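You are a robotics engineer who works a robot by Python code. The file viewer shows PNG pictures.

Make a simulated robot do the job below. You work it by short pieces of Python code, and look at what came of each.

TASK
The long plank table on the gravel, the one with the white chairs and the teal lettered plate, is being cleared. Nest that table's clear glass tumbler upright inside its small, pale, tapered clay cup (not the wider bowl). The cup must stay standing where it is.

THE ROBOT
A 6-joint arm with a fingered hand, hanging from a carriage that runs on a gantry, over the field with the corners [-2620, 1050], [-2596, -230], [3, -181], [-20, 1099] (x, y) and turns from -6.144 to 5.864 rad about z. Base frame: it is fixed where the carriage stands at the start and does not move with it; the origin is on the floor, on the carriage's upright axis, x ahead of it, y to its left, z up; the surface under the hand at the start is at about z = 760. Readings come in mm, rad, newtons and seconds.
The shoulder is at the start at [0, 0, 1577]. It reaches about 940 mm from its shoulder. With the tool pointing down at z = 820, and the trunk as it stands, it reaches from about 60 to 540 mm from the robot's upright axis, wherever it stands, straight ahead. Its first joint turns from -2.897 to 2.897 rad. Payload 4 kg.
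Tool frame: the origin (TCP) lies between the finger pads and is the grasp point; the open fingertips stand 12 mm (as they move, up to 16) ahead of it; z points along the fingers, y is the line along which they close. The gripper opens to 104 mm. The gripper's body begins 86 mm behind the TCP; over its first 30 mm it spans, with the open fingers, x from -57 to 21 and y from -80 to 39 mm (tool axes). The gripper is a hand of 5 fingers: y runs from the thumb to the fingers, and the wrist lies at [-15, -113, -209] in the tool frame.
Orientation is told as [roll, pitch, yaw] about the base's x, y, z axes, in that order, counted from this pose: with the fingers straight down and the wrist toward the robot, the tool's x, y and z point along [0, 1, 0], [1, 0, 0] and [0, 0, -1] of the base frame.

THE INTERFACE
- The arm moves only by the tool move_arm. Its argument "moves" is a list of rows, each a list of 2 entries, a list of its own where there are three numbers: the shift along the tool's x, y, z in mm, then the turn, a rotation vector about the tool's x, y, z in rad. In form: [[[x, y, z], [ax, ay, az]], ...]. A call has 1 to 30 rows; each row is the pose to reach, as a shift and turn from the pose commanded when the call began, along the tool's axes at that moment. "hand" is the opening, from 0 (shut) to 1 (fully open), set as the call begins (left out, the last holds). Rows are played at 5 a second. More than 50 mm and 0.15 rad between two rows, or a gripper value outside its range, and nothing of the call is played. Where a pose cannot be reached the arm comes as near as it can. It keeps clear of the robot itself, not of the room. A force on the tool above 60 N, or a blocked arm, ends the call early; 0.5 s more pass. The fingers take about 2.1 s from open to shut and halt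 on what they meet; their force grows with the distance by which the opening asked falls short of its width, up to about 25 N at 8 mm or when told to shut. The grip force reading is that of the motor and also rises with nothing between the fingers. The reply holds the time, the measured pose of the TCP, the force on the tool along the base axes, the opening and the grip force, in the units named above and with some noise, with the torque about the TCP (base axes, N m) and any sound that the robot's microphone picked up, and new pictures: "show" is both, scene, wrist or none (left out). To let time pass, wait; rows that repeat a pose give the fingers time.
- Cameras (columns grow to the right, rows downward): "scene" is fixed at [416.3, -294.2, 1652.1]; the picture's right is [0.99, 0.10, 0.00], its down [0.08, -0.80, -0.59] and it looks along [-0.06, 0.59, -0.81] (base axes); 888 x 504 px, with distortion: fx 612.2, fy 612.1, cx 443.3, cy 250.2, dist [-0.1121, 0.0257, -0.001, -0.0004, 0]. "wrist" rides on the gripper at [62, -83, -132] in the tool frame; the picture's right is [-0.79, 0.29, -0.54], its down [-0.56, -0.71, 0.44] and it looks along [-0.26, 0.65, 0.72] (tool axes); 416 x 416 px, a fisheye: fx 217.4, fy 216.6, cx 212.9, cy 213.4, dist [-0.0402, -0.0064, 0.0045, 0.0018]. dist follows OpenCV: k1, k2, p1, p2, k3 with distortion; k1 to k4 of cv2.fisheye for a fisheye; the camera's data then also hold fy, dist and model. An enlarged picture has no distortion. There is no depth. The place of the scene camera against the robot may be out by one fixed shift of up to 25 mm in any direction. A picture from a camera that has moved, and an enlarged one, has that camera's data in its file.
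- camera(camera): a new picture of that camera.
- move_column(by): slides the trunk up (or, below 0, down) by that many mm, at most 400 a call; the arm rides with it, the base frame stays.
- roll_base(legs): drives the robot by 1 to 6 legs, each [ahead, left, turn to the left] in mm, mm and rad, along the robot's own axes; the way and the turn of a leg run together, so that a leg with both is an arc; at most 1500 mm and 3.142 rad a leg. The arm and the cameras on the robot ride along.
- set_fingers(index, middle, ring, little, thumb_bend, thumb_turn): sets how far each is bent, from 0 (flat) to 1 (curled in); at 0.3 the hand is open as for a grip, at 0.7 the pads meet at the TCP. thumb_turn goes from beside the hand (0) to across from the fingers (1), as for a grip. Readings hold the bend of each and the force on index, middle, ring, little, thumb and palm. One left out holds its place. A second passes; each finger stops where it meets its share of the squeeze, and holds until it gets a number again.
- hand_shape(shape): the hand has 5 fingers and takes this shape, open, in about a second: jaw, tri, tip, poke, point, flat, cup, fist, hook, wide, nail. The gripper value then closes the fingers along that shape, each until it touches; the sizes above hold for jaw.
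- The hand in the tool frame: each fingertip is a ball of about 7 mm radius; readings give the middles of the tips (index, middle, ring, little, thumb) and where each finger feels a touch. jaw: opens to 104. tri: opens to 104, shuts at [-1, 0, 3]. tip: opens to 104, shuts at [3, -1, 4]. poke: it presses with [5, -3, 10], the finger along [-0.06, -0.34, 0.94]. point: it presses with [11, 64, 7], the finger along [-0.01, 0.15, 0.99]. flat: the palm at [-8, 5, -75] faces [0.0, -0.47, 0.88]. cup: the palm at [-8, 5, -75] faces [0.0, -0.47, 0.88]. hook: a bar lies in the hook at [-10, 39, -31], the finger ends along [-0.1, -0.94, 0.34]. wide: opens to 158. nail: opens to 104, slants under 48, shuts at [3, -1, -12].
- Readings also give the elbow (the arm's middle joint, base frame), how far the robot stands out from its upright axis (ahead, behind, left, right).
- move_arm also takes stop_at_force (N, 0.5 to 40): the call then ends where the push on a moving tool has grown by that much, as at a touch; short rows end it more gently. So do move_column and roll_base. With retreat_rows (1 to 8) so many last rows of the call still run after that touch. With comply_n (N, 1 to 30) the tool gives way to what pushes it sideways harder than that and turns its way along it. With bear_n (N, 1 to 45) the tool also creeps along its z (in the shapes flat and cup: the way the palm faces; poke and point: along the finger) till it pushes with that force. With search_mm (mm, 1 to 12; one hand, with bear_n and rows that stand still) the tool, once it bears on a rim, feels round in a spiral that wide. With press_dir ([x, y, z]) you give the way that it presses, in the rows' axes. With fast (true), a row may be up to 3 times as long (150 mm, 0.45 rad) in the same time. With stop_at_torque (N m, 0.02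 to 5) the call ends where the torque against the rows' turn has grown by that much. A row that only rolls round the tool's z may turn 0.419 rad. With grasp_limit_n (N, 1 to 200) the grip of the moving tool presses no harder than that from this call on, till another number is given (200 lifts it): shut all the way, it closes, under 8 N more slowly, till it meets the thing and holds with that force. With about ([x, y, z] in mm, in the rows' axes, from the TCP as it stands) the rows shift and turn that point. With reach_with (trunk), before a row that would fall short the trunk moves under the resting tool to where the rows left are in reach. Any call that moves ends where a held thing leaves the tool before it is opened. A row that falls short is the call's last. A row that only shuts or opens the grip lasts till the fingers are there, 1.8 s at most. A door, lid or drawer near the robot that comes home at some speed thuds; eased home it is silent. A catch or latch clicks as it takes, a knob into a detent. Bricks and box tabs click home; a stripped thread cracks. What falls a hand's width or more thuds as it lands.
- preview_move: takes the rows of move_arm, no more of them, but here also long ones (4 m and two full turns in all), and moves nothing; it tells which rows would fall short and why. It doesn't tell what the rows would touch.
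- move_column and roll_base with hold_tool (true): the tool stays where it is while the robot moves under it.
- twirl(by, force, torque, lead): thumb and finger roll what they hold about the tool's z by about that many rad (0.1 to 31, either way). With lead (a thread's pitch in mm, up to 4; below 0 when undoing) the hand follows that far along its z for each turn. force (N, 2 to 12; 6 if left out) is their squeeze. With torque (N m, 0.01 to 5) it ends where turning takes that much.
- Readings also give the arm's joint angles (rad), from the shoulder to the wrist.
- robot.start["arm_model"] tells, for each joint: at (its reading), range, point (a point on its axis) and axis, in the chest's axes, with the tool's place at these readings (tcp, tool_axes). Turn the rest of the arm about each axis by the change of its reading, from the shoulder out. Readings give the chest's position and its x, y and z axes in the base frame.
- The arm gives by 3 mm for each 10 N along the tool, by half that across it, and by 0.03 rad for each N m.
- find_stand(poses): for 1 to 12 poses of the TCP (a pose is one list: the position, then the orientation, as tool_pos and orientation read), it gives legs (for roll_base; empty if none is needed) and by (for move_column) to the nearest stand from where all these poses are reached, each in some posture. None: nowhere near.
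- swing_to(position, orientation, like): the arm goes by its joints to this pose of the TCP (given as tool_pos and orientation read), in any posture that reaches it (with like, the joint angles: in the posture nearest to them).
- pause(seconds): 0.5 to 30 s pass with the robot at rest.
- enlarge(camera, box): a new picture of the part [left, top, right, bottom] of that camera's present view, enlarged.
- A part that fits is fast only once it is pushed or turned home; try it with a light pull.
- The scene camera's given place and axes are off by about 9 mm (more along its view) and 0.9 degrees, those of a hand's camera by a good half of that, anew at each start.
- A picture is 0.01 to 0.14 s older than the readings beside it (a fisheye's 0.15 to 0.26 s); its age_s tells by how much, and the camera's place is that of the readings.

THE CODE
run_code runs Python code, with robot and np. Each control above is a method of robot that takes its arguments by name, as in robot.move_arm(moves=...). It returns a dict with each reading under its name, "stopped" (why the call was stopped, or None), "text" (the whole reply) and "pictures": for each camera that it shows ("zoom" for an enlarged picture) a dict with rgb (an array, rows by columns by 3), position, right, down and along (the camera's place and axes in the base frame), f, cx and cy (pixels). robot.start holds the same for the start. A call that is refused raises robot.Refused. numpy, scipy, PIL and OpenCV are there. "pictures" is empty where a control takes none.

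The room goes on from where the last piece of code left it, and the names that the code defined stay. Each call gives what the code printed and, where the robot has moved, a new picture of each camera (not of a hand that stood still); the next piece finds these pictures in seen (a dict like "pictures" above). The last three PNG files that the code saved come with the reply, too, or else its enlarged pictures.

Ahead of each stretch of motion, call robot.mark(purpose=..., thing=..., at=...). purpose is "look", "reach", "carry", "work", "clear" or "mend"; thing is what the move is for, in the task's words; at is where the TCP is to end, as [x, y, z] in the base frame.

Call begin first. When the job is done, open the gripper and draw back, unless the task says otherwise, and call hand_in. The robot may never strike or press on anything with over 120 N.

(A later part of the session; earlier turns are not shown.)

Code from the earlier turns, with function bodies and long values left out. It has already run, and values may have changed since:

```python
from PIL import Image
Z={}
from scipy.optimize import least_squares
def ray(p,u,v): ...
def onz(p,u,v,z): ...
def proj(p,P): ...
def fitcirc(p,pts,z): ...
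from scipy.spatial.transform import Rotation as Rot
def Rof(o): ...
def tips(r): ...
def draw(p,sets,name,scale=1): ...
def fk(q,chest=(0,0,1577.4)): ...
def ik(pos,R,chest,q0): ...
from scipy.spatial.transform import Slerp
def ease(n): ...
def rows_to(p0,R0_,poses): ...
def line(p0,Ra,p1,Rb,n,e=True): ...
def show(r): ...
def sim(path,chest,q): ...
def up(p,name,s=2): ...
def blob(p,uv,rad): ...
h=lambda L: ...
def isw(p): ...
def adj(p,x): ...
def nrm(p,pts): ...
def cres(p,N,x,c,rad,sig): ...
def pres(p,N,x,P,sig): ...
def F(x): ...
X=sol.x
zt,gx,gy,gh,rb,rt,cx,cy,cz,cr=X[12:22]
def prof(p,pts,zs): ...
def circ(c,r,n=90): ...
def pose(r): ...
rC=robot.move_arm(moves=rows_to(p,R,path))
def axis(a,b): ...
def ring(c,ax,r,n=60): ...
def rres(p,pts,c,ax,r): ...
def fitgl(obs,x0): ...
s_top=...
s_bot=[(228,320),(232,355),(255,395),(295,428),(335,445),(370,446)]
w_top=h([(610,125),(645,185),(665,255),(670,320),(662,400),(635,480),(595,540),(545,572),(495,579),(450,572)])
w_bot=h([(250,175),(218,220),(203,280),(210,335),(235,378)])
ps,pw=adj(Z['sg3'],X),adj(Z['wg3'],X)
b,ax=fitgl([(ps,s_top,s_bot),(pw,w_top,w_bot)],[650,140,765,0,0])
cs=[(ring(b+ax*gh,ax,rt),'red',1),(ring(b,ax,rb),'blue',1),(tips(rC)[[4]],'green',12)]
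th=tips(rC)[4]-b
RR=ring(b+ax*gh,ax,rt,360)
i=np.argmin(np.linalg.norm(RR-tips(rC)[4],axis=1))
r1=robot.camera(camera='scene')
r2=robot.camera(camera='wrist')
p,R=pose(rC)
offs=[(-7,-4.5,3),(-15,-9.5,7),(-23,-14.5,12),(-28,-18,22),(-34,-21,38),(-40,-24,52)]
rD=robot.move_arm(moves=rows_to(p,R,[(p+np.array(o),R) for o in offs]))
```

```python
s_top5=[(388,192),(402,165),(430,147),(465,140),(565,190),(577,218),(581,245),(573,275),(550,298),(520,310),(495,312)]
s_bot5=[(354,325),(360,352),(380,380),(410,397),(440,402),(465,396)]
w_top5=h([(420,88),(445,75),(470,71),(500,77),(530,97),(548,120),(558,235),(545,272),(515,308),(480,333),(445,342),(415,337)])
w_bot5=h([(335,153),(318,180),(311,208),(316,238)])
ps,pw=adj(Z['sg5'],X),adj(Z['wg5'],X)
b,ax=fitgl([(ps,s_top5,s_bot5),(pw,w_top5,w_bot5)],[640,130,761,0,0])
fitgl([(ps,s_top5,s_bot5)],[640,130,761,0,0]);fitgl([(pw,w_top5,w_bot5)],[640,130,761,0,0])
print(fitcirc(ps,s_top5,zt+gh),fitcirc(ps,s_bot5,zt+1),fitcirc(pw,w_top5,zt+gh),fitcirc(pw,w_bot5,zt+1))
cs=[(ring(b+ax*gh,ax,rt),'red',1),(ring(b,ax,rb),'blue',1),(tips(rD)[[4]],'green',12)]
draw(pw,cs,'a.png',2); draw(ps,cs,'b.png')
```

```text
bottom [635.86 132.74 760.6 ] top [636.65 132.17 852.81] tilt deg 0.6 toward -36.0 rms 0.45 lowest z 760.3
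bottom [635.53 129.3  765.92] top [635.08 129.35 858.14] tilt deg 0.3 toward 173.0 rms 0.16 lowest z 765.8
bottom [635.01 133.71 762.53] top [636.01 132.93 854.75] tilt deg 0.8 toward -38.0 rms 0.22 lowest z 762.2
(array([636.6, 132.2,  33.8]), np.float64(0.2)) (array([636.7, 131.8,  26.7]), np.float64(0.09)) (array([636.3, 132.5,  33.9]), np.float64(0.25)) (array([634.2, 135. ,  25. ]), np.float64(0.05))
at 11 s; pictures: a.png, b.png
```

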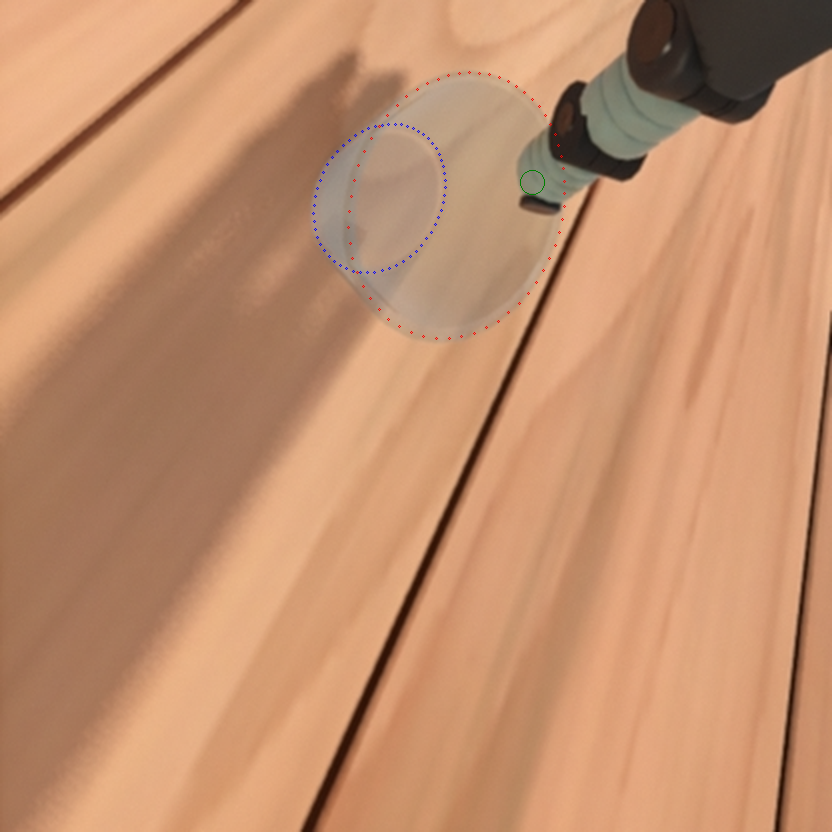

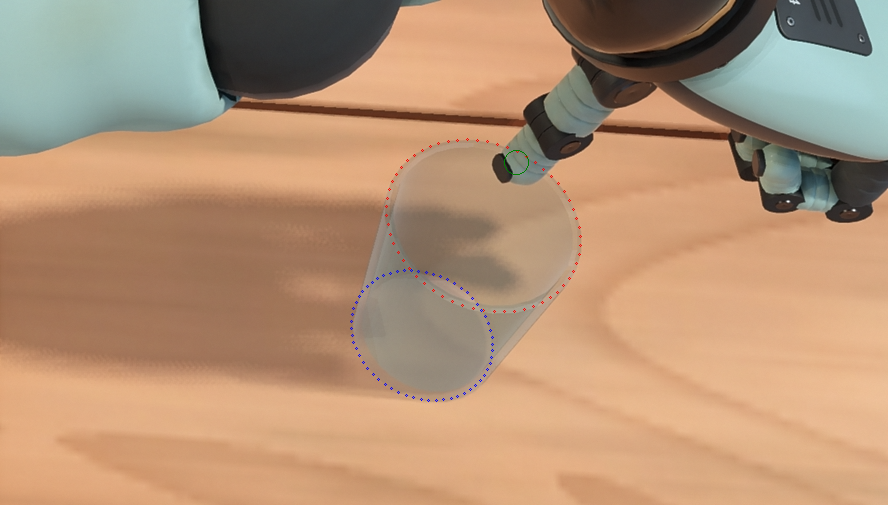

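```python
p,R=pose(rD); G=np.array([636.5,132.3,845.])
for yw in (0.226,0.205):
    RG=Rof([0,0,yw]); sl=Slerp([0,1],Rot.from_matrix([R,RG]))
    path=[(np.r_[p[:2]+(G[:2]-p[:2])*a,p[2]+(G[2]-p[2])*b],sl(a).as_matrix()) for a,b in ((.25,.03),(.6,.12),(.9,.3),(1,.55),(1,.8),(1,.95),(1,1))]
    sim(path,rD['chest position'],rD['joint angles']); print()
print(robot.preview_move(moves=rows_to(p,R,path))['text'])
```

```text
[681. 143. 896.] [-0.15  0.7   1.28 -0.18 -1.33  0.12] 0.0 [ 268.   41. 1011.]
[660. 138. 891.] [-0.14  0.64  1.38 -0.25 -1.36  0.18] 0.0 [252.  36. 995.]
[642. 134. 881.] [-0.13  0.59  1.45 -0.31 -1.38  0.23] 0.0 [237.  31. 981.]
[636. 132. 868.] [-0.14  0.56  1.46 -0.27 -1.36  0.19] 0.0 [228.  31. 974.]
[636. 132. 855.] [-0.14  0.54  1.44 -0.21 -1.33  0.14] 0.0 [224.  32. 971.]
[636. 132. 848.] [-0.15  0.54  1.42 -0.19 -1.31  0.12] 0.0 [222.  32. 970.]
[636. 132. 845.] [-0.15  0.53  1.42 -0.18 -1.3   0.11] 0.0 [221.  33. 969.]

[681. 143. 896.] [-0.16  0.7   1.28 -0.16 -1.33  0.11] 0.0 [ 268.   42. 1011.]
[660. 138. 891.] [-0.15  0.64  1.38 -0.18 -1.37  0.13] 0.0 [251.  38. 994.]
[642. 134. 881.] [-0.15  0.58  1.45 -0.18 -1.39  0.14] 0.0 [234.  36. 980.]
[636. 132. 868.] [-0.16  0.55  1.46 -0.14 -1.37  0.1 ] 0.0 [226.  35. 973.]
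[636. 132. 855.] [-0.16  0.54  1.44 -0.11 -1.33  0.07] 0.0 [222.  36. 970.]
[636. 132. 848.] [-0.16  0.53  1.43 -0.1  -1.31  0.06] 0.0 [220.  36. 969.]
[636. 132. 845.] [-0.16  0.53  1.42 -0.09 -1.31  0.06] 0.0 [219.  36. 968.]

every row is in reach
fingertips at the last pose, as now bent (base frame): [[692.0, 156.0, 842.0], [697.0, 135.0, 841.0], [636.0, 106.0, 900.0], [636.0, 90.0, 907.0], [579.0, 121.0, 843.0]]
at 11 s; pictures: scene, wrist
```

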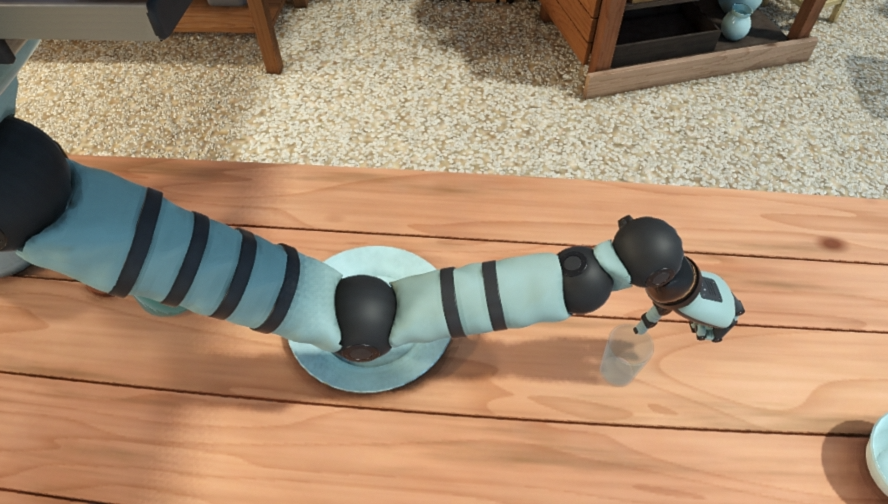

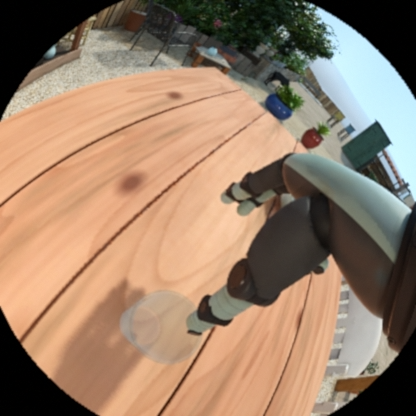

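```python
robot.mark(purpose='reach',thing='clear glass tumbler',at=G.round(0).tolist())
path=[(pp-np.array([0.5,0.5,1.0])*min(1,(i+1)/3),RR_) for i,(pp,RR_) in enumerate(path)]
rE=robot.move_arm(moves=rows_to(p,R,path)); show(rE)
Z['wg6']=robot.enlarge(camera='wrist',box=[140,170,290,350])['pictures']['zoom']
Z['sg6']=robot.enlarge(camera='scene',box=[570,290,710,395])['pictures']['zoom']
cs=[(circ((636.5,132.3,zt+gh),rt,40),'red',1),(circ((636.5,132.3,zt),rb,40),'blue',1),(tips(rE)[[0,1,4]],'green',12)]
draw(adj(Z['wg6'],X),cs,'a.png',2); draw(adj(Z['sg6'],X),cs,'b.png')
```

```text
stopped None
time_s 12.9
tool_pos [636.9, 132.8, 846.4]
orientation [0.004, 0.002, 0.208]
contact_force [0.6, -0.9, 0.2]
moment [-0.02, -0.04, -0.01]
grip_width 103.8
finger_force 0.1
finger forces [0.0, 0.0, 0.0, 0.1, 0.0, 0.0]
fingertips [[11.2, 58.0, 2.7], [-10.6, 59.4, 3.4], [-26.3, -6.5, -55.4], [-42.0, -10.2, -62.0], [0.0, -60.1, 2.0]]
joint angles [-0.157, 0.536, 0.0, 1.415, -0.129, -1.306, 0.084]
elbow [220.8, 33.4, 969.5]
chest position [0.0, -0.4, 1273.8]
at 13 s; pictures: scene, wrist, a.png, b.png
```

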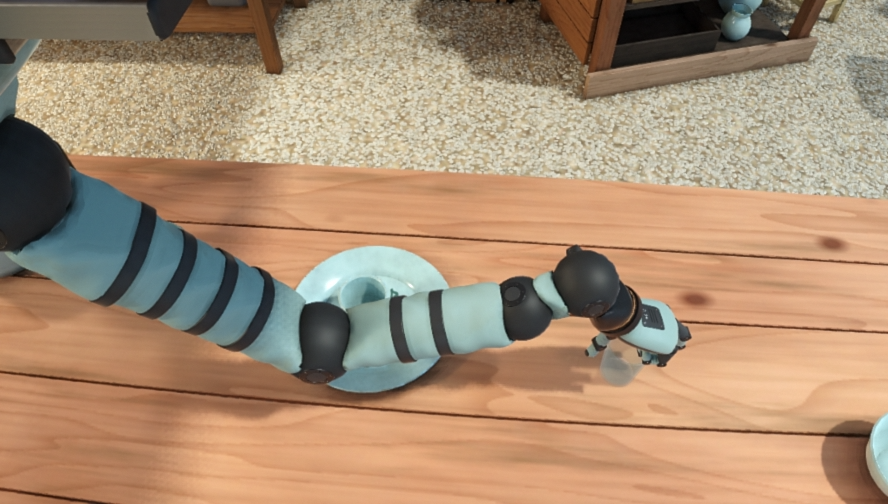

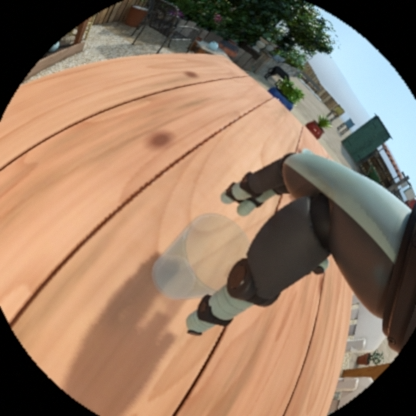

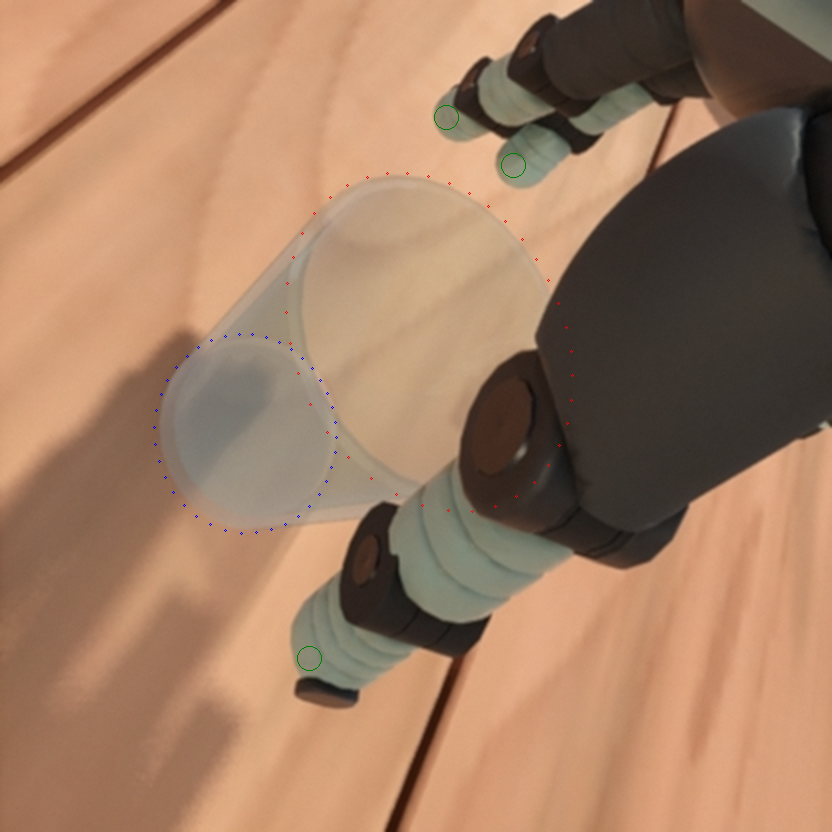

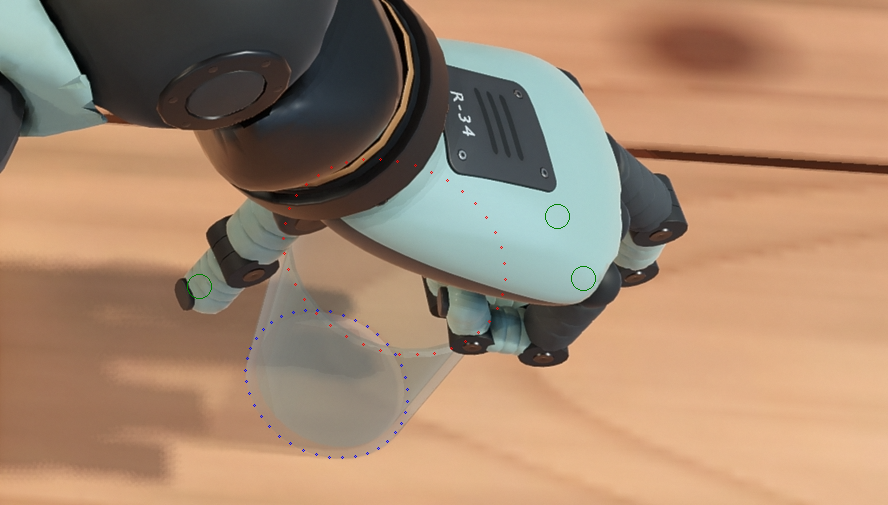

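```python
rF=robot.move_arm(moves=[[[0,0,0],[0,0,0]]],hand=0.0,grasp_limit_n=10); print(rF['text'])
Z['wg7']=robot.enlarge(camera='wrist',box=[140,170,290,350])['pictures']['zoom']
Z['sg7']=robot.enlarge(camera='scene',box=[570,290,710,395])['pictures']['zoom']
cs=[(circ((636.5,132.3,zt+gh),rt,40),'red',1),(circ((636.5,132.3,zt),rb,40),'blue',1),(tips(rF)[[0,1,4]],'green',12)]
draw(adj(Z['wg7'],X),cs,'a.png',2); draw(adj(Z['sg7'],X),cs,'b.png')
```

```text
time_s: 15.2
tool_pos: [636.9, 132.7, 846.4]
orientation: [0.004, 0.002, 0.208]
contact_force: [-0.5, 0.4, 0.8]
mean force: [-0.08, 0.04, 0.1]
moment: [0.0, -0.01, 0.01]
grip_width: 58.1
finger_force: 9.9
shape: tri
bend: [0.49, 0.49, 0.96, 0.97, 0.46, 0.99]
finger forces: [2.9, 2.5, 0.1, 0.0, 5.6, 0.0]
fingertips: [[9.1, 33.9, 3.7], [-10.2, 33.8, 3.8], [-25.8, -6.7, -56.5], [-41.6, -8.3, -63.7], [-0.2, -39.4, 3.3]]
touch: [[8.2, 28.9, 4.6], [-6.3, 28.6, 2.8], -, -, [0.5, -34.0, 1.9]]
joint angles: [-0.157, 0.536, 0.0, 1.415, -0.127, -1.306, 0.084]
elbow: [220.8, 33.4, 969.5]
joints allow a turn about the tool's z of: [0.0, 0.0]
trunk travel left (down, up): [-223.0, 375.0]
robot x, y, heading: [1.0, -0.2, -0.0]
stands out: [707.0, 94.0, 189.0, 94.0]
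chest position: [0.0, -0.4, 1273.7]
chest axes: [[1.0, 0.0, 0.0], [0.0, 1.0, 0.0], [0.0, 0.0, 1.0]]
at 15 s; pictures: scene, wrist, a.png, b.png
```

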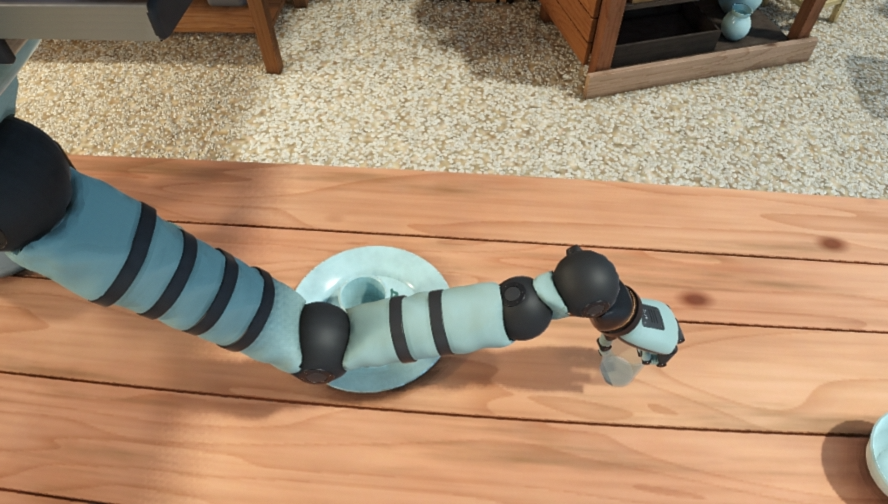

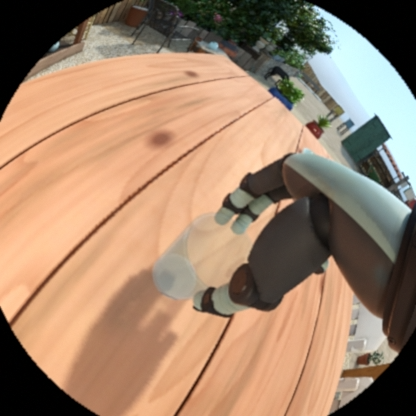

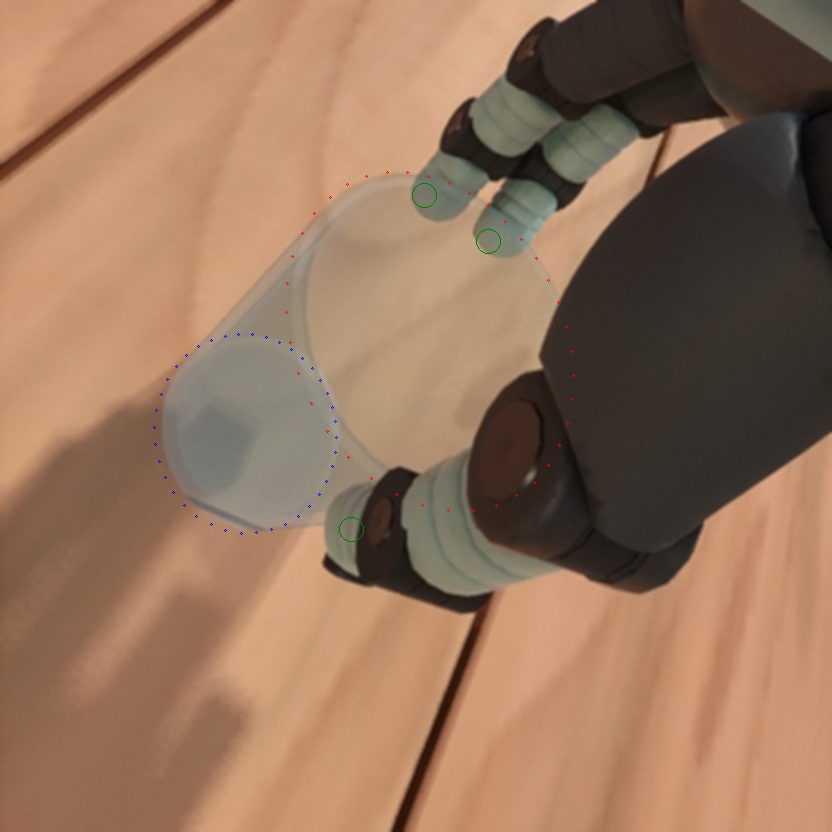

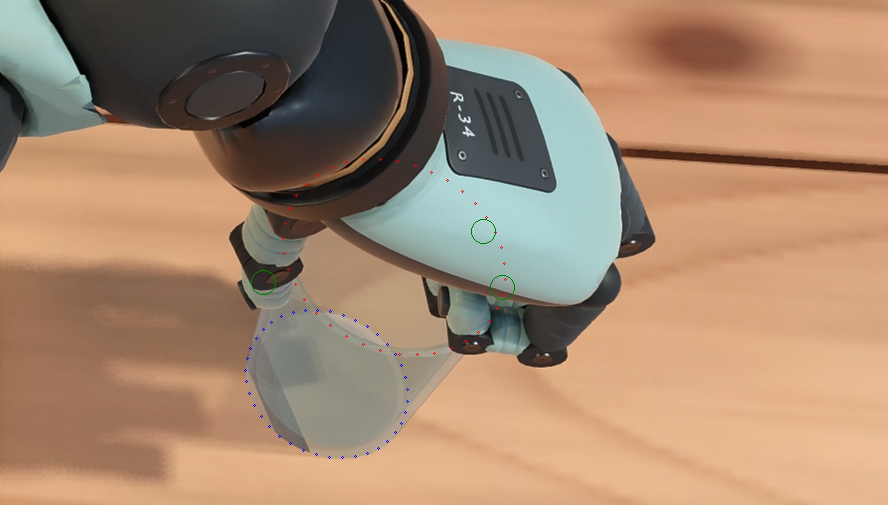

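```python
p,R=pose(rF)
for L in (150,200):
    print('lift',L)
    p1=p+[0,0,L]; ch=np.array(rF['chest position'])+[0,0,L]
    T=np.array([cx,cy,962.]); n=12
    path=[]
    for s in ease(n):
        xy=p1[:2]+(T[:2]-p1[:2])*s; z=p1[2]+(T[2]-p1[2])*s
        yw=np.arctan2(xy[1],xy[0])-0.03*s
        path.append((np.r_[xy,z],Rof([0,0,yw])))
    q=sim(path,ch,rF['joint angles'])
    q=sim(line(T,path[-1][1],T-[0,0,90],path[-1][1],3),ch,q)
```

```text
lift 150
[617. 135. 995.] [-0.17  0.48  1.51 -0.11 -1.34  0.08] 0.0 [ 204.   35. 1108.]
[590. 138. 992.] [-0.18  0.41  1.61 -0.15 -1.37  0.11] 0.0 [ 183.   32. 1095.]
[558. 142. 990.] [-0.18  0.34  1.72 -0.24 -1.41  0.19] 0.0 [ 157.   28. 1081.]
[520. 147. 986.] [-0.15  0.27  1.83 -0.54 -1.43  0.44] 0.0 [ 134.   20. 1071.]
[480. 152. 983.] [-0.08  0.28  1.89 -1.27 -1.44  1.09] 0.0 [ 138.   11. 1072.]
[437. 157. 979.] [-0.09  0.21  1.99 -1.47 -1.43  1.27] 5.9 [ 113.   10. 1063.]
[395. 163. 976.] [-0.11  0.1   2.11 -1.47 -1.41  1.26] 10.9 [  73.    7. 1053.]
[354. 168. 972.] [-0.46 -0.15  2.26  0.21 -1.47 -0.18] 0.0 [ -16.   -8. 1046.]
[317. 172. 969.] [-0.52 -0.24  2.33  0.22 -1.45 -0.18] 0.0 [ -45.  -26. 1049.]
[284. 176. 966.] [-0.59 -0.31  2.38  0.26 -1.42 -0.2 ] 0.0 [ -67.  -45. 1055.]
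[257. 180. 964.] [-0.67 -0.38  2.42  0.3  -1.39 -0.23] 0.0 [ -81.  -64. 1060.]
[237. 182. 962.] [-0.74 -0.42  2.44  0.36 -1.37 -0.26] 0.0 [ -88.  -81. 1065.]
[237. 182. 936.] [-0.42 -0.44  2.37 -0.44 -1.27  0.25] 0.0 [-116.  -52. 1068.]
[237. 182. 898.] [-0.55 -0.47  2.27 -0.12 -1.15  0.04] 0.0 [-118.  -72. 1072.]
[237. 182. 872.] [-0.56 -0.48  2.19 -0.08 -1.07  0.02] 0.0 [-119.  -75. 1073.]
lift 200
[ 617.  135. 1042.] [-0.17  0.48  1.5  -0.11 -1.33  0.07] 0.0 [ 203.   35. 1157.]
[ 590.  138. 1037.] [-0.18  0.41  1.6  -0.13 -1.36  0.09] 0.0 [ 181.   33. 1144.]
[ 558.  142. 1030.] [-0.19  0.33  1.7  -0.17 -1.38  0.12] 0.0 [ 153.   29. 1130.]
[ 520.  147. 1022.] [-0.2   0.23  1.81 -0.22 -1.4   0.17] 0.0 [ 121.   25. 1117.]
[ 480.  152. 1013.] [-0.22  0.14  1.92 -0.29 -1.4   0.22] 0.0 [  86.   18. 1106.]
[ 437.  157. 1004.] [-0.24  0.03  2.02 -0.34 -1.4   0.26] 0.0 [  48.   11. 1099.]
[395. 163. 995.] [-0.27 -0.08  2.11 -0.31 -1.38  0.23] 0.0 [   8.    2. 1096.]
[354. 168. 987.] [-0.33 -0.18  2.18 -0.25 -1.35  0.17] 0.0 [ -29.  -10. 1097.]
[317. 172. 979.] [-0.39 -0.28  2.23 -0.2  -1.31  0.12] 0.0 [ -62.  -25. 1102.]
[284. 176. 972.] [-0.44 -0.36  2.27 -0.17 -1.26  0.1 ] 0.0 [ -87.  -42. 1108.]
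[257. 180. 966.] [-0.49 -0.42  2.29 -0.16 -1.22  0.08] 0.0 [-105.  -57. 1115.]
[237. 182. 962.] [-0.53 -0.47  2.31 -0.16 -1.19  0.07] 0.0 [-117.  -69. 1121.]
[237. 182. 936.] [-0.55 -0.48  2.23 -0.09 -1.11  0.03] 0.0 [-119.  -74. 1123.]
[237. 182. 898.] [-0.57 -0.48  2.12 -0.06 -0.99  0.01] 0.0 [-118.  -76. 1123.]
[237. 182. 872.] [-0.57 -0.47  2.03 -0.05 -0.92 -0.  ] 0.0 [-116.  -75. 1122.]
at 15 s; pictures: none, as the robot has not moved
```

```python
robot.mark(purpose='carry',thing='clear glass tumbler',at=[237,182,880])
rG=robot.move_column(by=210); print(rG['text'])
Z['wg8']=robot.enlarge(camera='wrist',box=[140,170,290,350])['pictures']['zoom']
Z['cup3']=robot.enlarge(camera='scene',box=[325,265,405,345])['pictures']['zoom']
pG,RG=pose(rG)
pF,RF=pose(rF)
b_tool=RF.T@(np.array([636.5,132.3,zt])-pF); ax_tool=RF.T@np.array([0,0,1.])
print(b_tool,ax_tool)
def glass_sets(r,bt,at):
    p,R=pose(r); b=p+R@bt; ax=R@at
    return [(ring(b+ax*gh,ax,rt,40),'red',1),(ring(b,ax,rb,40),'blue',1)]
draw(adj(Z['wg8'],X),glass_sets(rG,b_tool,ax_tool),'a.png',2)
draw(adj(Z['cup3'],X),[(circ((cx,cy,cz),cr),'red',1)],'b.png')
```

```text
time_s: 18.3
tool_pos: [635.0, 132.7, 1054.1]
orientation: [0.004, 0.002, 0.206]
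contact_force: [0.2, 1.1, -0.7]
moment: [0.0, 0.0, 0.04]
grip_width: 56.7
finger_force: 10.0
shape: tri
bend: [0.5, 0.5, 1.0, 1.0, 0.47, 1.0]
finger forces: [5.1, 4.7, 0.0, 0.1, 9.8, 0.0]
fingertips: [[9.1, 33.9, 3.7], [-9.6, 32.8, 4.0], [-27.0, -4.8, -64.9], [-43.3, -7.0, -71.6], [-0.5, -38.9, 2.7]]
touch: [[7.8, 29.0, 2.8], [-7.9, 29.2, 3.8], -, -, [1.2, -33.8, 1.5]]
joint angles: [-0.155, 0.536, 0.0, 1.426, -0.134, -1.316, 0.089]
elbow: [218.8, 34.3, 1175.6]
trunk travel left (down, up): [-433.0, 165.0]
robot x, y, heading: [1.0, -0.2, -0.0]
stands out: [706.0, 94.0, 189.0, 94.0]
chest position: [-1.0, -0.6, 1478.7]
chest axes: [[1.0, 0.0, -0.0001], [0.0, 1.0, 0.0], [0.0001, 0.0, 1.0]]
[-0.65 -0.3  85.68] [ 0. -0. -1.]
at 18 s; pictures: scene, wrist, a.png, b.png
```

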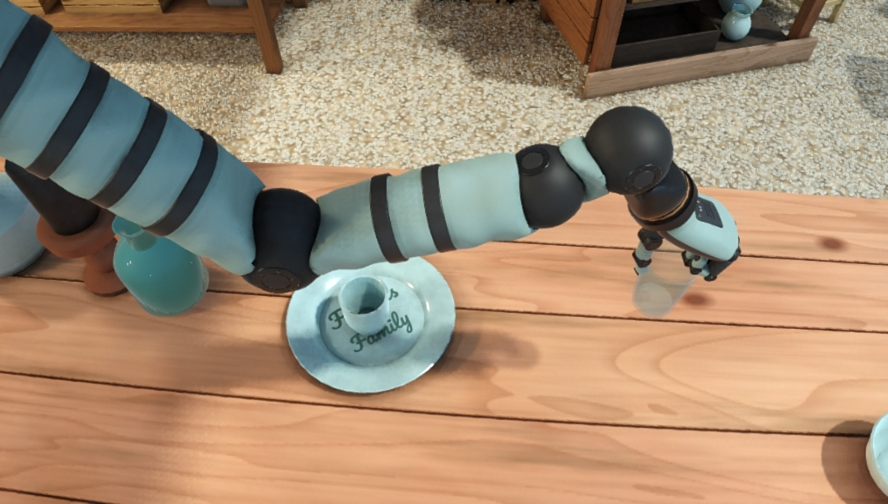

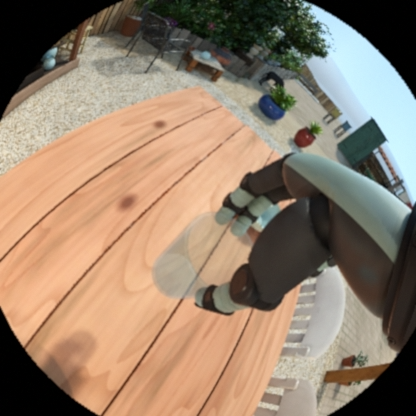

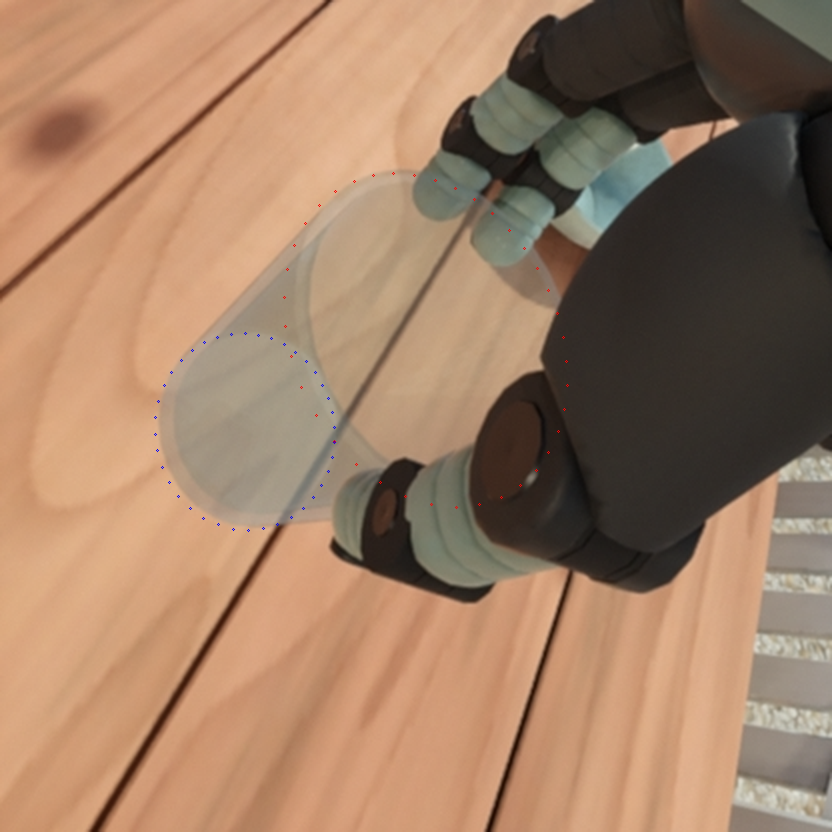

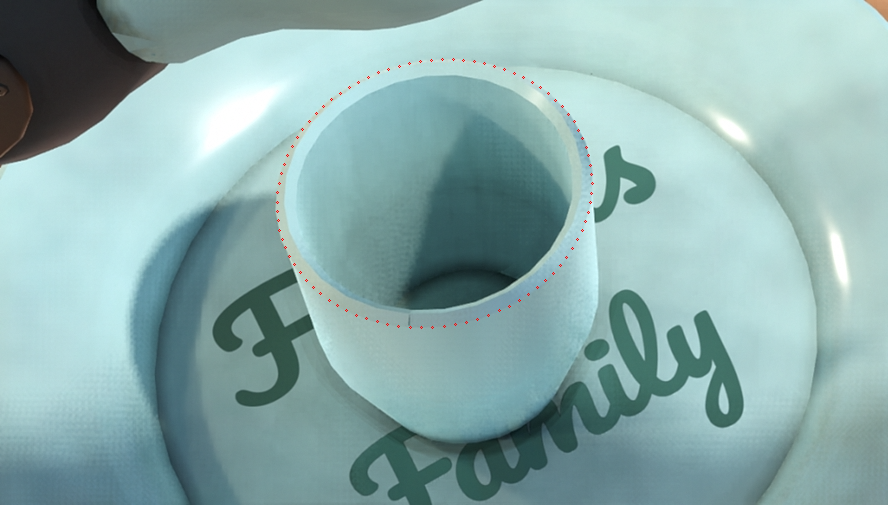

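```python
p1,R1=pose(rG)
T=np.array([cx+1,cy,958.]); n=14
path=[]
for s in ease(n):
    xy=p1[:2]+(T[:2]-p1[:2])*s; z=p1[2]+(T[2]-p1[2])*s
    yw=np.arctan2(xy[1],xy[0])-0.05*s
    path.append((np.r_[xy,z],Rof([0,0,yw])))
q=sim(path,rG['chest position'],rG['joint angles'])
rows=rows_to(p1,R1,path)
pv=robot.preview_move(moves=rows)['text']; print(pv)
if pv.startswith('every row'):
    rH=robot.move_arm(moves=rows); print(rH['text'])
    Z['wg9']=robot.enlarge(camera='wrist',box=[125,200,255,330])['pictures']['zoom']
    Z['sg9']=robot.enlarge(camera='scene',box=[290,225,430,345])['pictures']['zoom']
    cs=glass_sets(rH,b_tool,ax_tool)+[(circ((cx,cy,cz),cr,50),'green',1)]
    draw(adj(Z['wg9'],X),cs,'a.png',2); draw(adj(Z['sg9'],X),cs,'b.png')
```

```text
[ 618.  135. 1050.] [-0.17  0.49  1.5  -0.11 -1.34  0.07] 0.0 [ 205.   35. 1164.]
[ 597.  137. 1045.] [-0.18  0.43  1.57 -0.12 -1.36  0.08] 0.0 [ 186.   34. 1153.]
[ 571.  141. 1039.] [-0.19  0.36  1.66 -0.13 -1.38  0.09] 0.0 [ 164.   31. 1140.]
[ 541.  144. 1031.] [-0.21  0.29  1.75 -0.14 -1.39  0.11] 0.0 [ 138.   28. 1129.]
[ 508.  149. 1023.] [-0.23  0.2   1.84 -0.15 -1.4   0.12] 0.0 [ 108.   24. 1118.]
[ 473.  153. 1015.] [-0.25  0.11  1.93 -0.14 -1.4   0.11] 0.0 [  76.   19. 1109.]
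[ 437.  157. 1006.] [-0.29  0.02  2.01 -0.11 -1.39  0.08] 0.0 [  43.   12. 1104.]
[400. 162. 997.] [-0.33 -0.07  2.09 -0.07 -1.37  0.05] 0.0 [   9.    3. 1101.]
[365. 166. 989.] [-0.38 -0.16  2.15 -0.03 -1.34  0.02] 0.0 [ -22.   -9. 1102.]
[332. 170. 981.] [-0.43 -0.24  2.19 -0.02 -1.3   0.01] 0.0 [ -50.  -23. 1105.]
[303. 174. 974.] [-0.48 -0.32  2.23 -0.01 -1.27  0.  ] 0.0 [ -74.  -38. 1110.]
[277. 177. 967.] [-0.52 -0.38  2.25 -0.   -1.23  0.  ] 0.0 [ -92.  -53. 1116.]
[255. 180. 962.] [-0.57 -0.43  2.27 -0.   -1.19  0.  ] 0.0 [-105.  -67. 1122.]
[238. 182. 958.] [-0.6  -0.47  2.28  0.   -1.17 -0.  ] 0.0 [-113.  -78. 1126.]
every row is in reach
fingertips at the last pose, as now bent (base frame): [[264.0, 209.0, 954.0], [273.0, 193.0, 954.0], [252.0, 157.0, 1023.0], [259.0, 143.0, 1029.0], [208.0, 160.0, 955.0]]
time_s: 21.6
tool_pos: [240.0, 183.3, 957.1]
orientation: [-0.005, -0.003, 0.601]
contact_force: [-0.1, 0.1, -1.8]
moment: [0.04, 0.03, -0.03]
grip_width: 56.3
finger_force: 9.7
shape: tri
bend: [0.5, 0.5, 1.0, 1.0, 0.47, 1.0]
finger forces: [4.8, 5.3, 0.1, 0.0, 10.2, 0.1]
fingertips: [[10.0, 32.5, 3.6], [-9.6, 32.8, 4.0], [-27.0, -4.8, -64.9], [-43.3, -7.0, -71.6], [-0.6, -39.5, 2.6]]
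touch: [[8.1, 29.0, 3.2], [-8.2, 28.6, 3.3], -, -, [1.4, -33.2, 2.0]]
joint angles: [-0.621, -0.466, 0.0, 2.274, 0.04, -1.161, -0.023]
elbow: [-108.2, -77.3, 1127.9]
joints allow a turn about the tool's z of: [0.0, 0.0]
trunk travel left (down, up): [-433.0, 165.0]
robot x, y, heading: [1.0, -0.2, -0.0]
stands out: [311.0, 186.0, 230.0, 152.0]
chest position: [-0.8, -0.6, 1478.8]
chest axes: [[1.0, 0.0, 0.0001], [0.0, 1.0, 0.0], [-0.0001, 0.0, 1.0]]
at 22 s; pictures: scene, wrist, a.png, b.png
```

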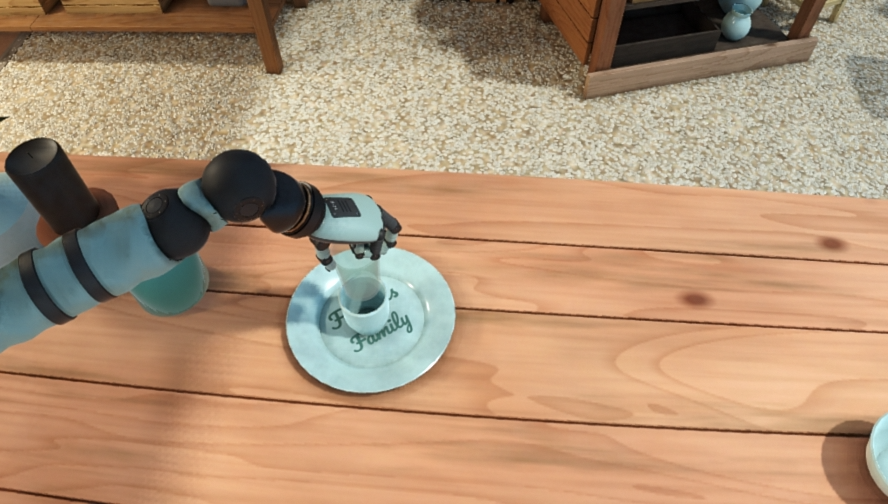

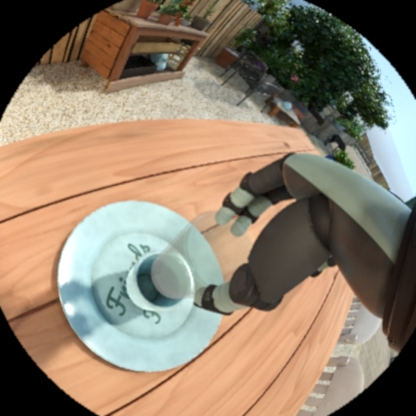

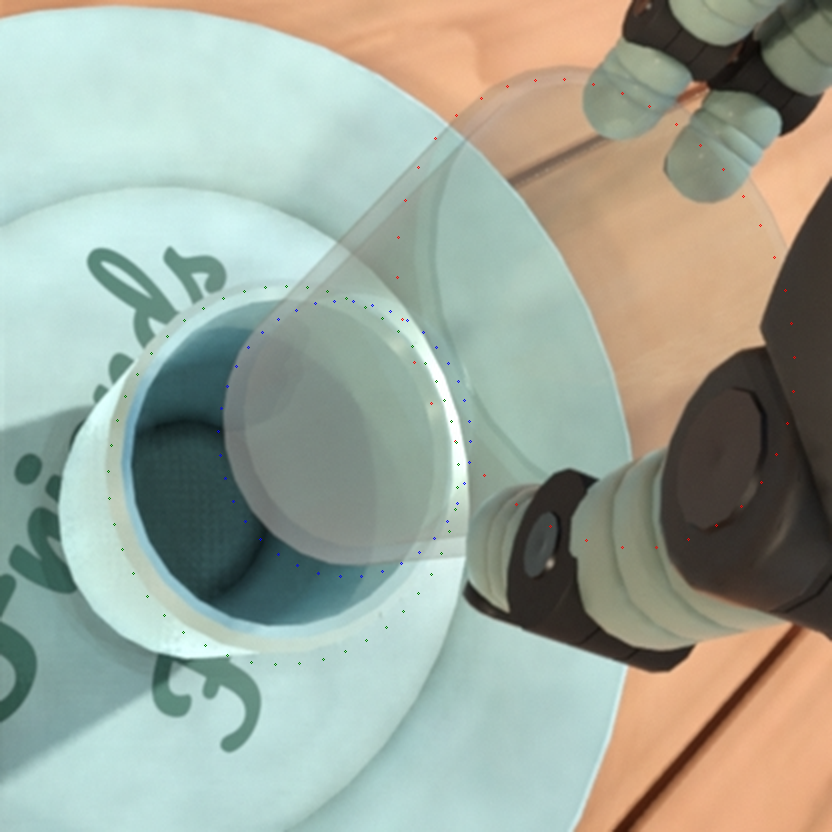

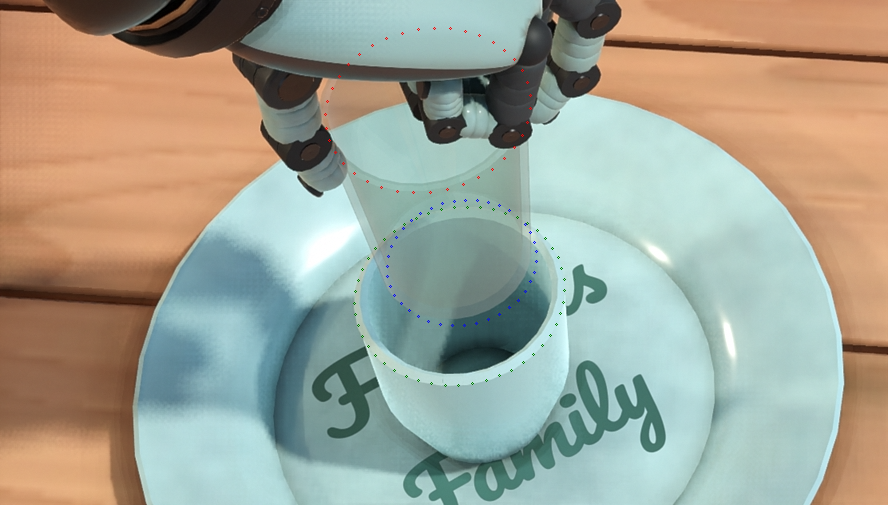

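```python
Z['wg10']=robot.enlarge(camera='wrist',box=[128,232,212,316])['pictures']['zoom']
Z['sg10']=robot.enlarge(camera='scene',box=[320,248,405,330])['pictures']['zoom']
up(Z['wg10'],'a.png')
im=Z['sg10']['rgb'].astype(float)[:,200:700]
im=np.clip((im-60)*1.35,0,255)
Image.fromarray(im.astype(np.uint8)).resize((1000,1010),Image.BICUBIC).save('b.png')
```

```text
at 22 s; pictures: a.png, b.png
```

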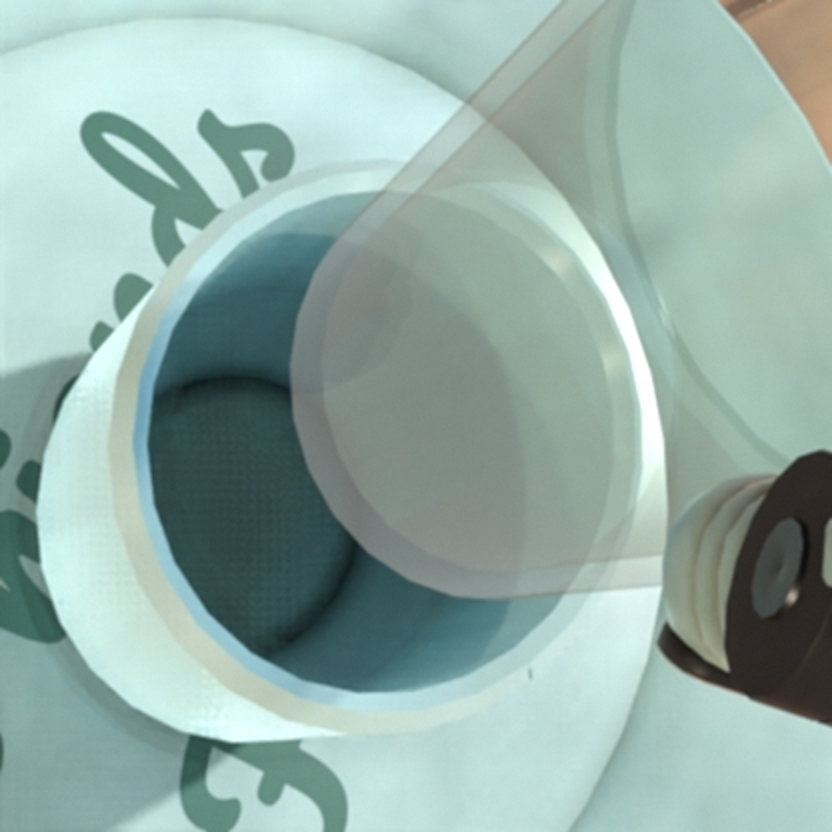

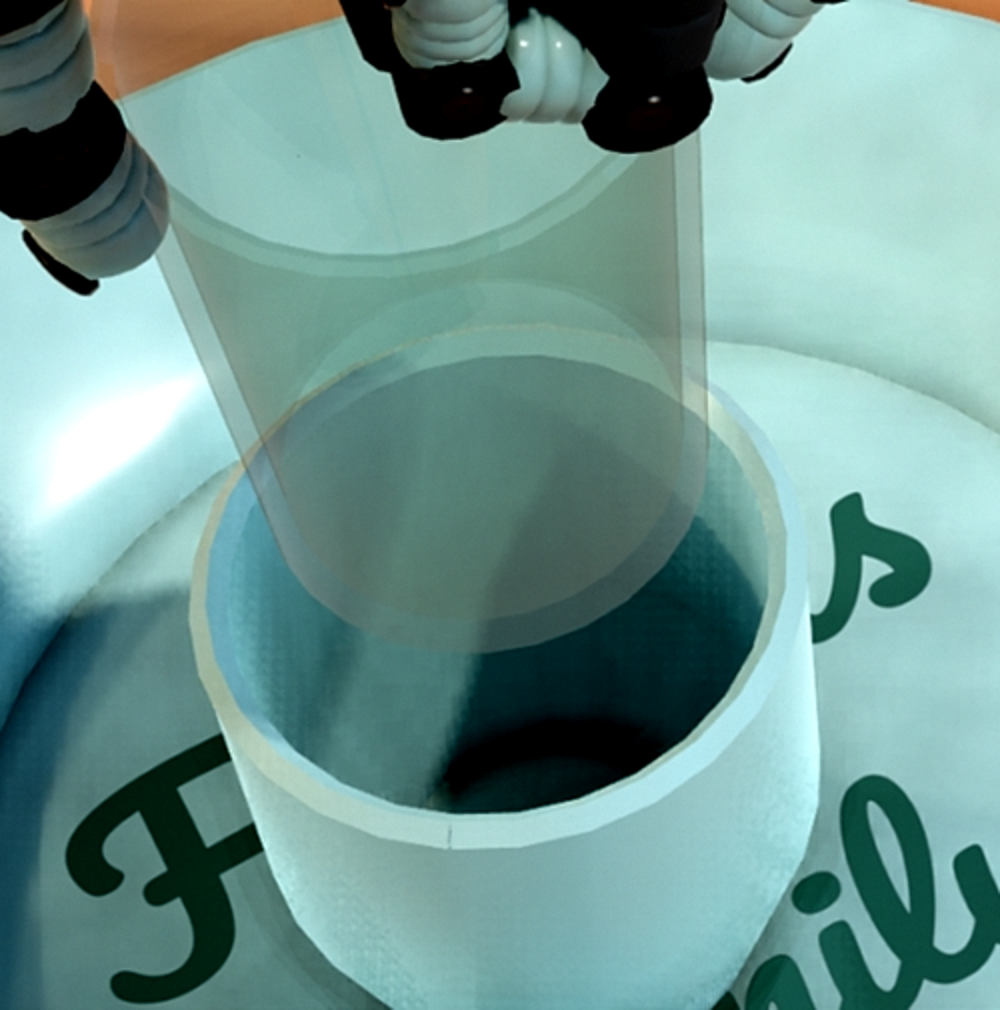

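```python
w_cup=h([(150,420),(157,365),(180,310),(220,255),(275,215),(340,195),(400,190),(153,490),(170,555),(205,615),(250,660),(300,682),(360,692),(430,688),(490,660),(540,620),(600,375),(612,450)])
w_gb=h([(320,268),(298,320),(291,380),(297,440),(325,500),(370,555),(430,588),(490,598)])
w_gt=h([(490,88),(520,72),(560,66),(590,70),(755,190),(775,225),(785,250)])
hs=lambda L:[(u+200,v) for u,v in h(L)]
s_cup=hs([(225,600),(235,545),(265,490),(330,410),(410,370),(510,354),(600,366),(680,405),(735,465),(768,540),(765,610),(735,680),(680,745),(600,795),(520,813),(450,812),(380,797),(310,765),(255,710),(230,655)])
s_gb=hs([(290,565),(320,605),(370,638),(430,653),(490,652),(550,640),(610,610),(665,565),(697,515),(708,460)])
s_gt=hs([(175,222),(230,252),(300,273),(370,278),(450,268),(530,245),(600,205),(640,165)])
ps,pw,pw9=adj(Z['sg10'],X),adj(Z['wg10'],X),adj(Z['wg9'],X)
for z in (845,850,855): print('cup',z,fitcirc(ps,s_cup,z),fitcirc(pw,w_cup,z))
for z in (867,872,877): print('foot',z,fitcirc(ps,s_gb,z),fitcirc(pw,w_gb,z))
for z in (959,964,969): print('top',z,fitcirc(ps,s_gt,z),fitcirc(pw9,w_gt,z))
b,ax=fitgl([(ps,s_gt,s_gb),(pw,None,w_gb),(pw9,w_gt,None)],[240,183,872,0,0])
up_=np.array([0,0,1.])
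s=least_squares(lambda x:np.r_[rres(ps,s_cup,x[:3],up_,x[3]),rres(pw,w_cup,x[:3],up_,x[3])],[237,182,850,33.7]); print('cup',s.x,np.std(s.fun))
CUP=s.x[:3]
```

```text
cup 845 (array([235.9, 184.9,  33.8]), np.float64(0.34)) (array([239. , 184.4,  33.7]), np.float64(0.32))
cup 850 (array([237. , 181.9,  33.6]), np.float64(0.34)) (array([236.8, 184.5,  33.1]), np.float64(0.31))
cup 855 (array([238.1, 178.9,  33.4]), np.float64(0.34)) (array([234.7, 184.6,  32.4]), np.float64(0.31))
foot 867 (array([236.4, 188.1,  27.3]), np.float64(0.24)) (array([244.7, 184. ,  27.4]), np.float64(0.08))
foot 872 (array([237.5, 185. ,  27.1]), np.float64(0.24)) (array([242.2, 184. ,  26.8]), np.float64(0.08))
foot 877 (array([238.7, 181.8,  26.9]), np.float64(0.23)) (array([239.7, 184.1,  26.2]), np.float64(0.08))
top 959 (array([236.8, 188.7,  35.6]), np.float64(0.15)) (array([246.9, 183.4,  35.3]), np.float64(0.14))
top 964 (array([238.1, 185.1,  35.4]), np.float64(0.15)) (array([242.5, 183.6,  33.9]), np.float64(0.14))
top 969 (array([239.3, 181.5,  35.1]), np.float64(0.15)) (array([238.2, 183.8,  32.6]), np.float64(0.13))
bottom [239.69 183.26 874.7 ] top [239.56 181.99 966.91] tilt deg 0.8 toward -96.0 rms 0.89 lowest z 874.3
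cup [237.1  183.84 847.72  33.49] 0.753715710986367
at 22 s; pictures: none, as the robot has not moved
```

```python
p,R=pose(rH)
d=np.array([-2.7,-0.3,0.])
path=[(p+d*min(1,(i+1)/3)-[0,0,5*(i+1)],R) for i in range(12)]
rI=robot.move_arm(moves=rows_to(p,R,path),stop_at_force=2.5); print(rI['stopped'],rI['text'])
Z['wg11']=robot.enlarge(camera='wrist',box=[135,205,255,325])['pictures']['zoom']
Z['sg11']=robot.enlarge(camera='scene',box=[315,250,415,345])['pictures']['zoom']
up(Z['wg11'],'a.png'); draw(adj(Z['sg11'],X),[(circ((cx,cy,cz),cr,50),'red',1)],'b.png')
```

```text
None time_s: 24.4
tool_pos: [236.6, 182.9, 897.0]
orientation: [-0.003, -0.001, 0.601]
contact_force: [0.1, -0.4, -2.1]
moment: [0.0, 0.01, -0.02]
grip_width: 56.3
finger_force: 9.9
shape: tri
bend: [0.5, 0.5, 1.0, 1.0, 0.47, 0.99]
finger forces: [5.1, 5.2, 0.0, 0.1, 10.1, 0.1]
fingertips: [[10.0, 32.5, 3.6], [-9.6, 32.8, 4.0], [-27.0, -4.8, -64.9], [-43.3, -7.0, -71.6], [1.0, -39.9, 3.0]]
touch: [[7.8, 29.5, 2.4], [-7.7, 28.8, 2.5], -, -, [0.3, -34.0, 2.0]]
joint angles: [-0.627, -0.48, 0.0, 2.1, 0.033, -0.974, -0.009]
elbow: [-115.2, -81.0, 1130.8]
joints allow a turn about the tool's z of: [0.0, 0.0]
trunk travel left (down, up): [-433.0, 165.0]
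robot x, y, heading: [1.0, -0.2, -0.0]
stands out: [311.0, 190.0, 230.0, 156.0]
chest position: [-0.9, -0.6, 1478.8]
chest axes: [[1.0, 0.0, 0.0], [0.0, 1.0, 0.0], [0.0, 0.0, 1.0]]
at 24 s; pictures: scene, wrist, a.png, b.png
```

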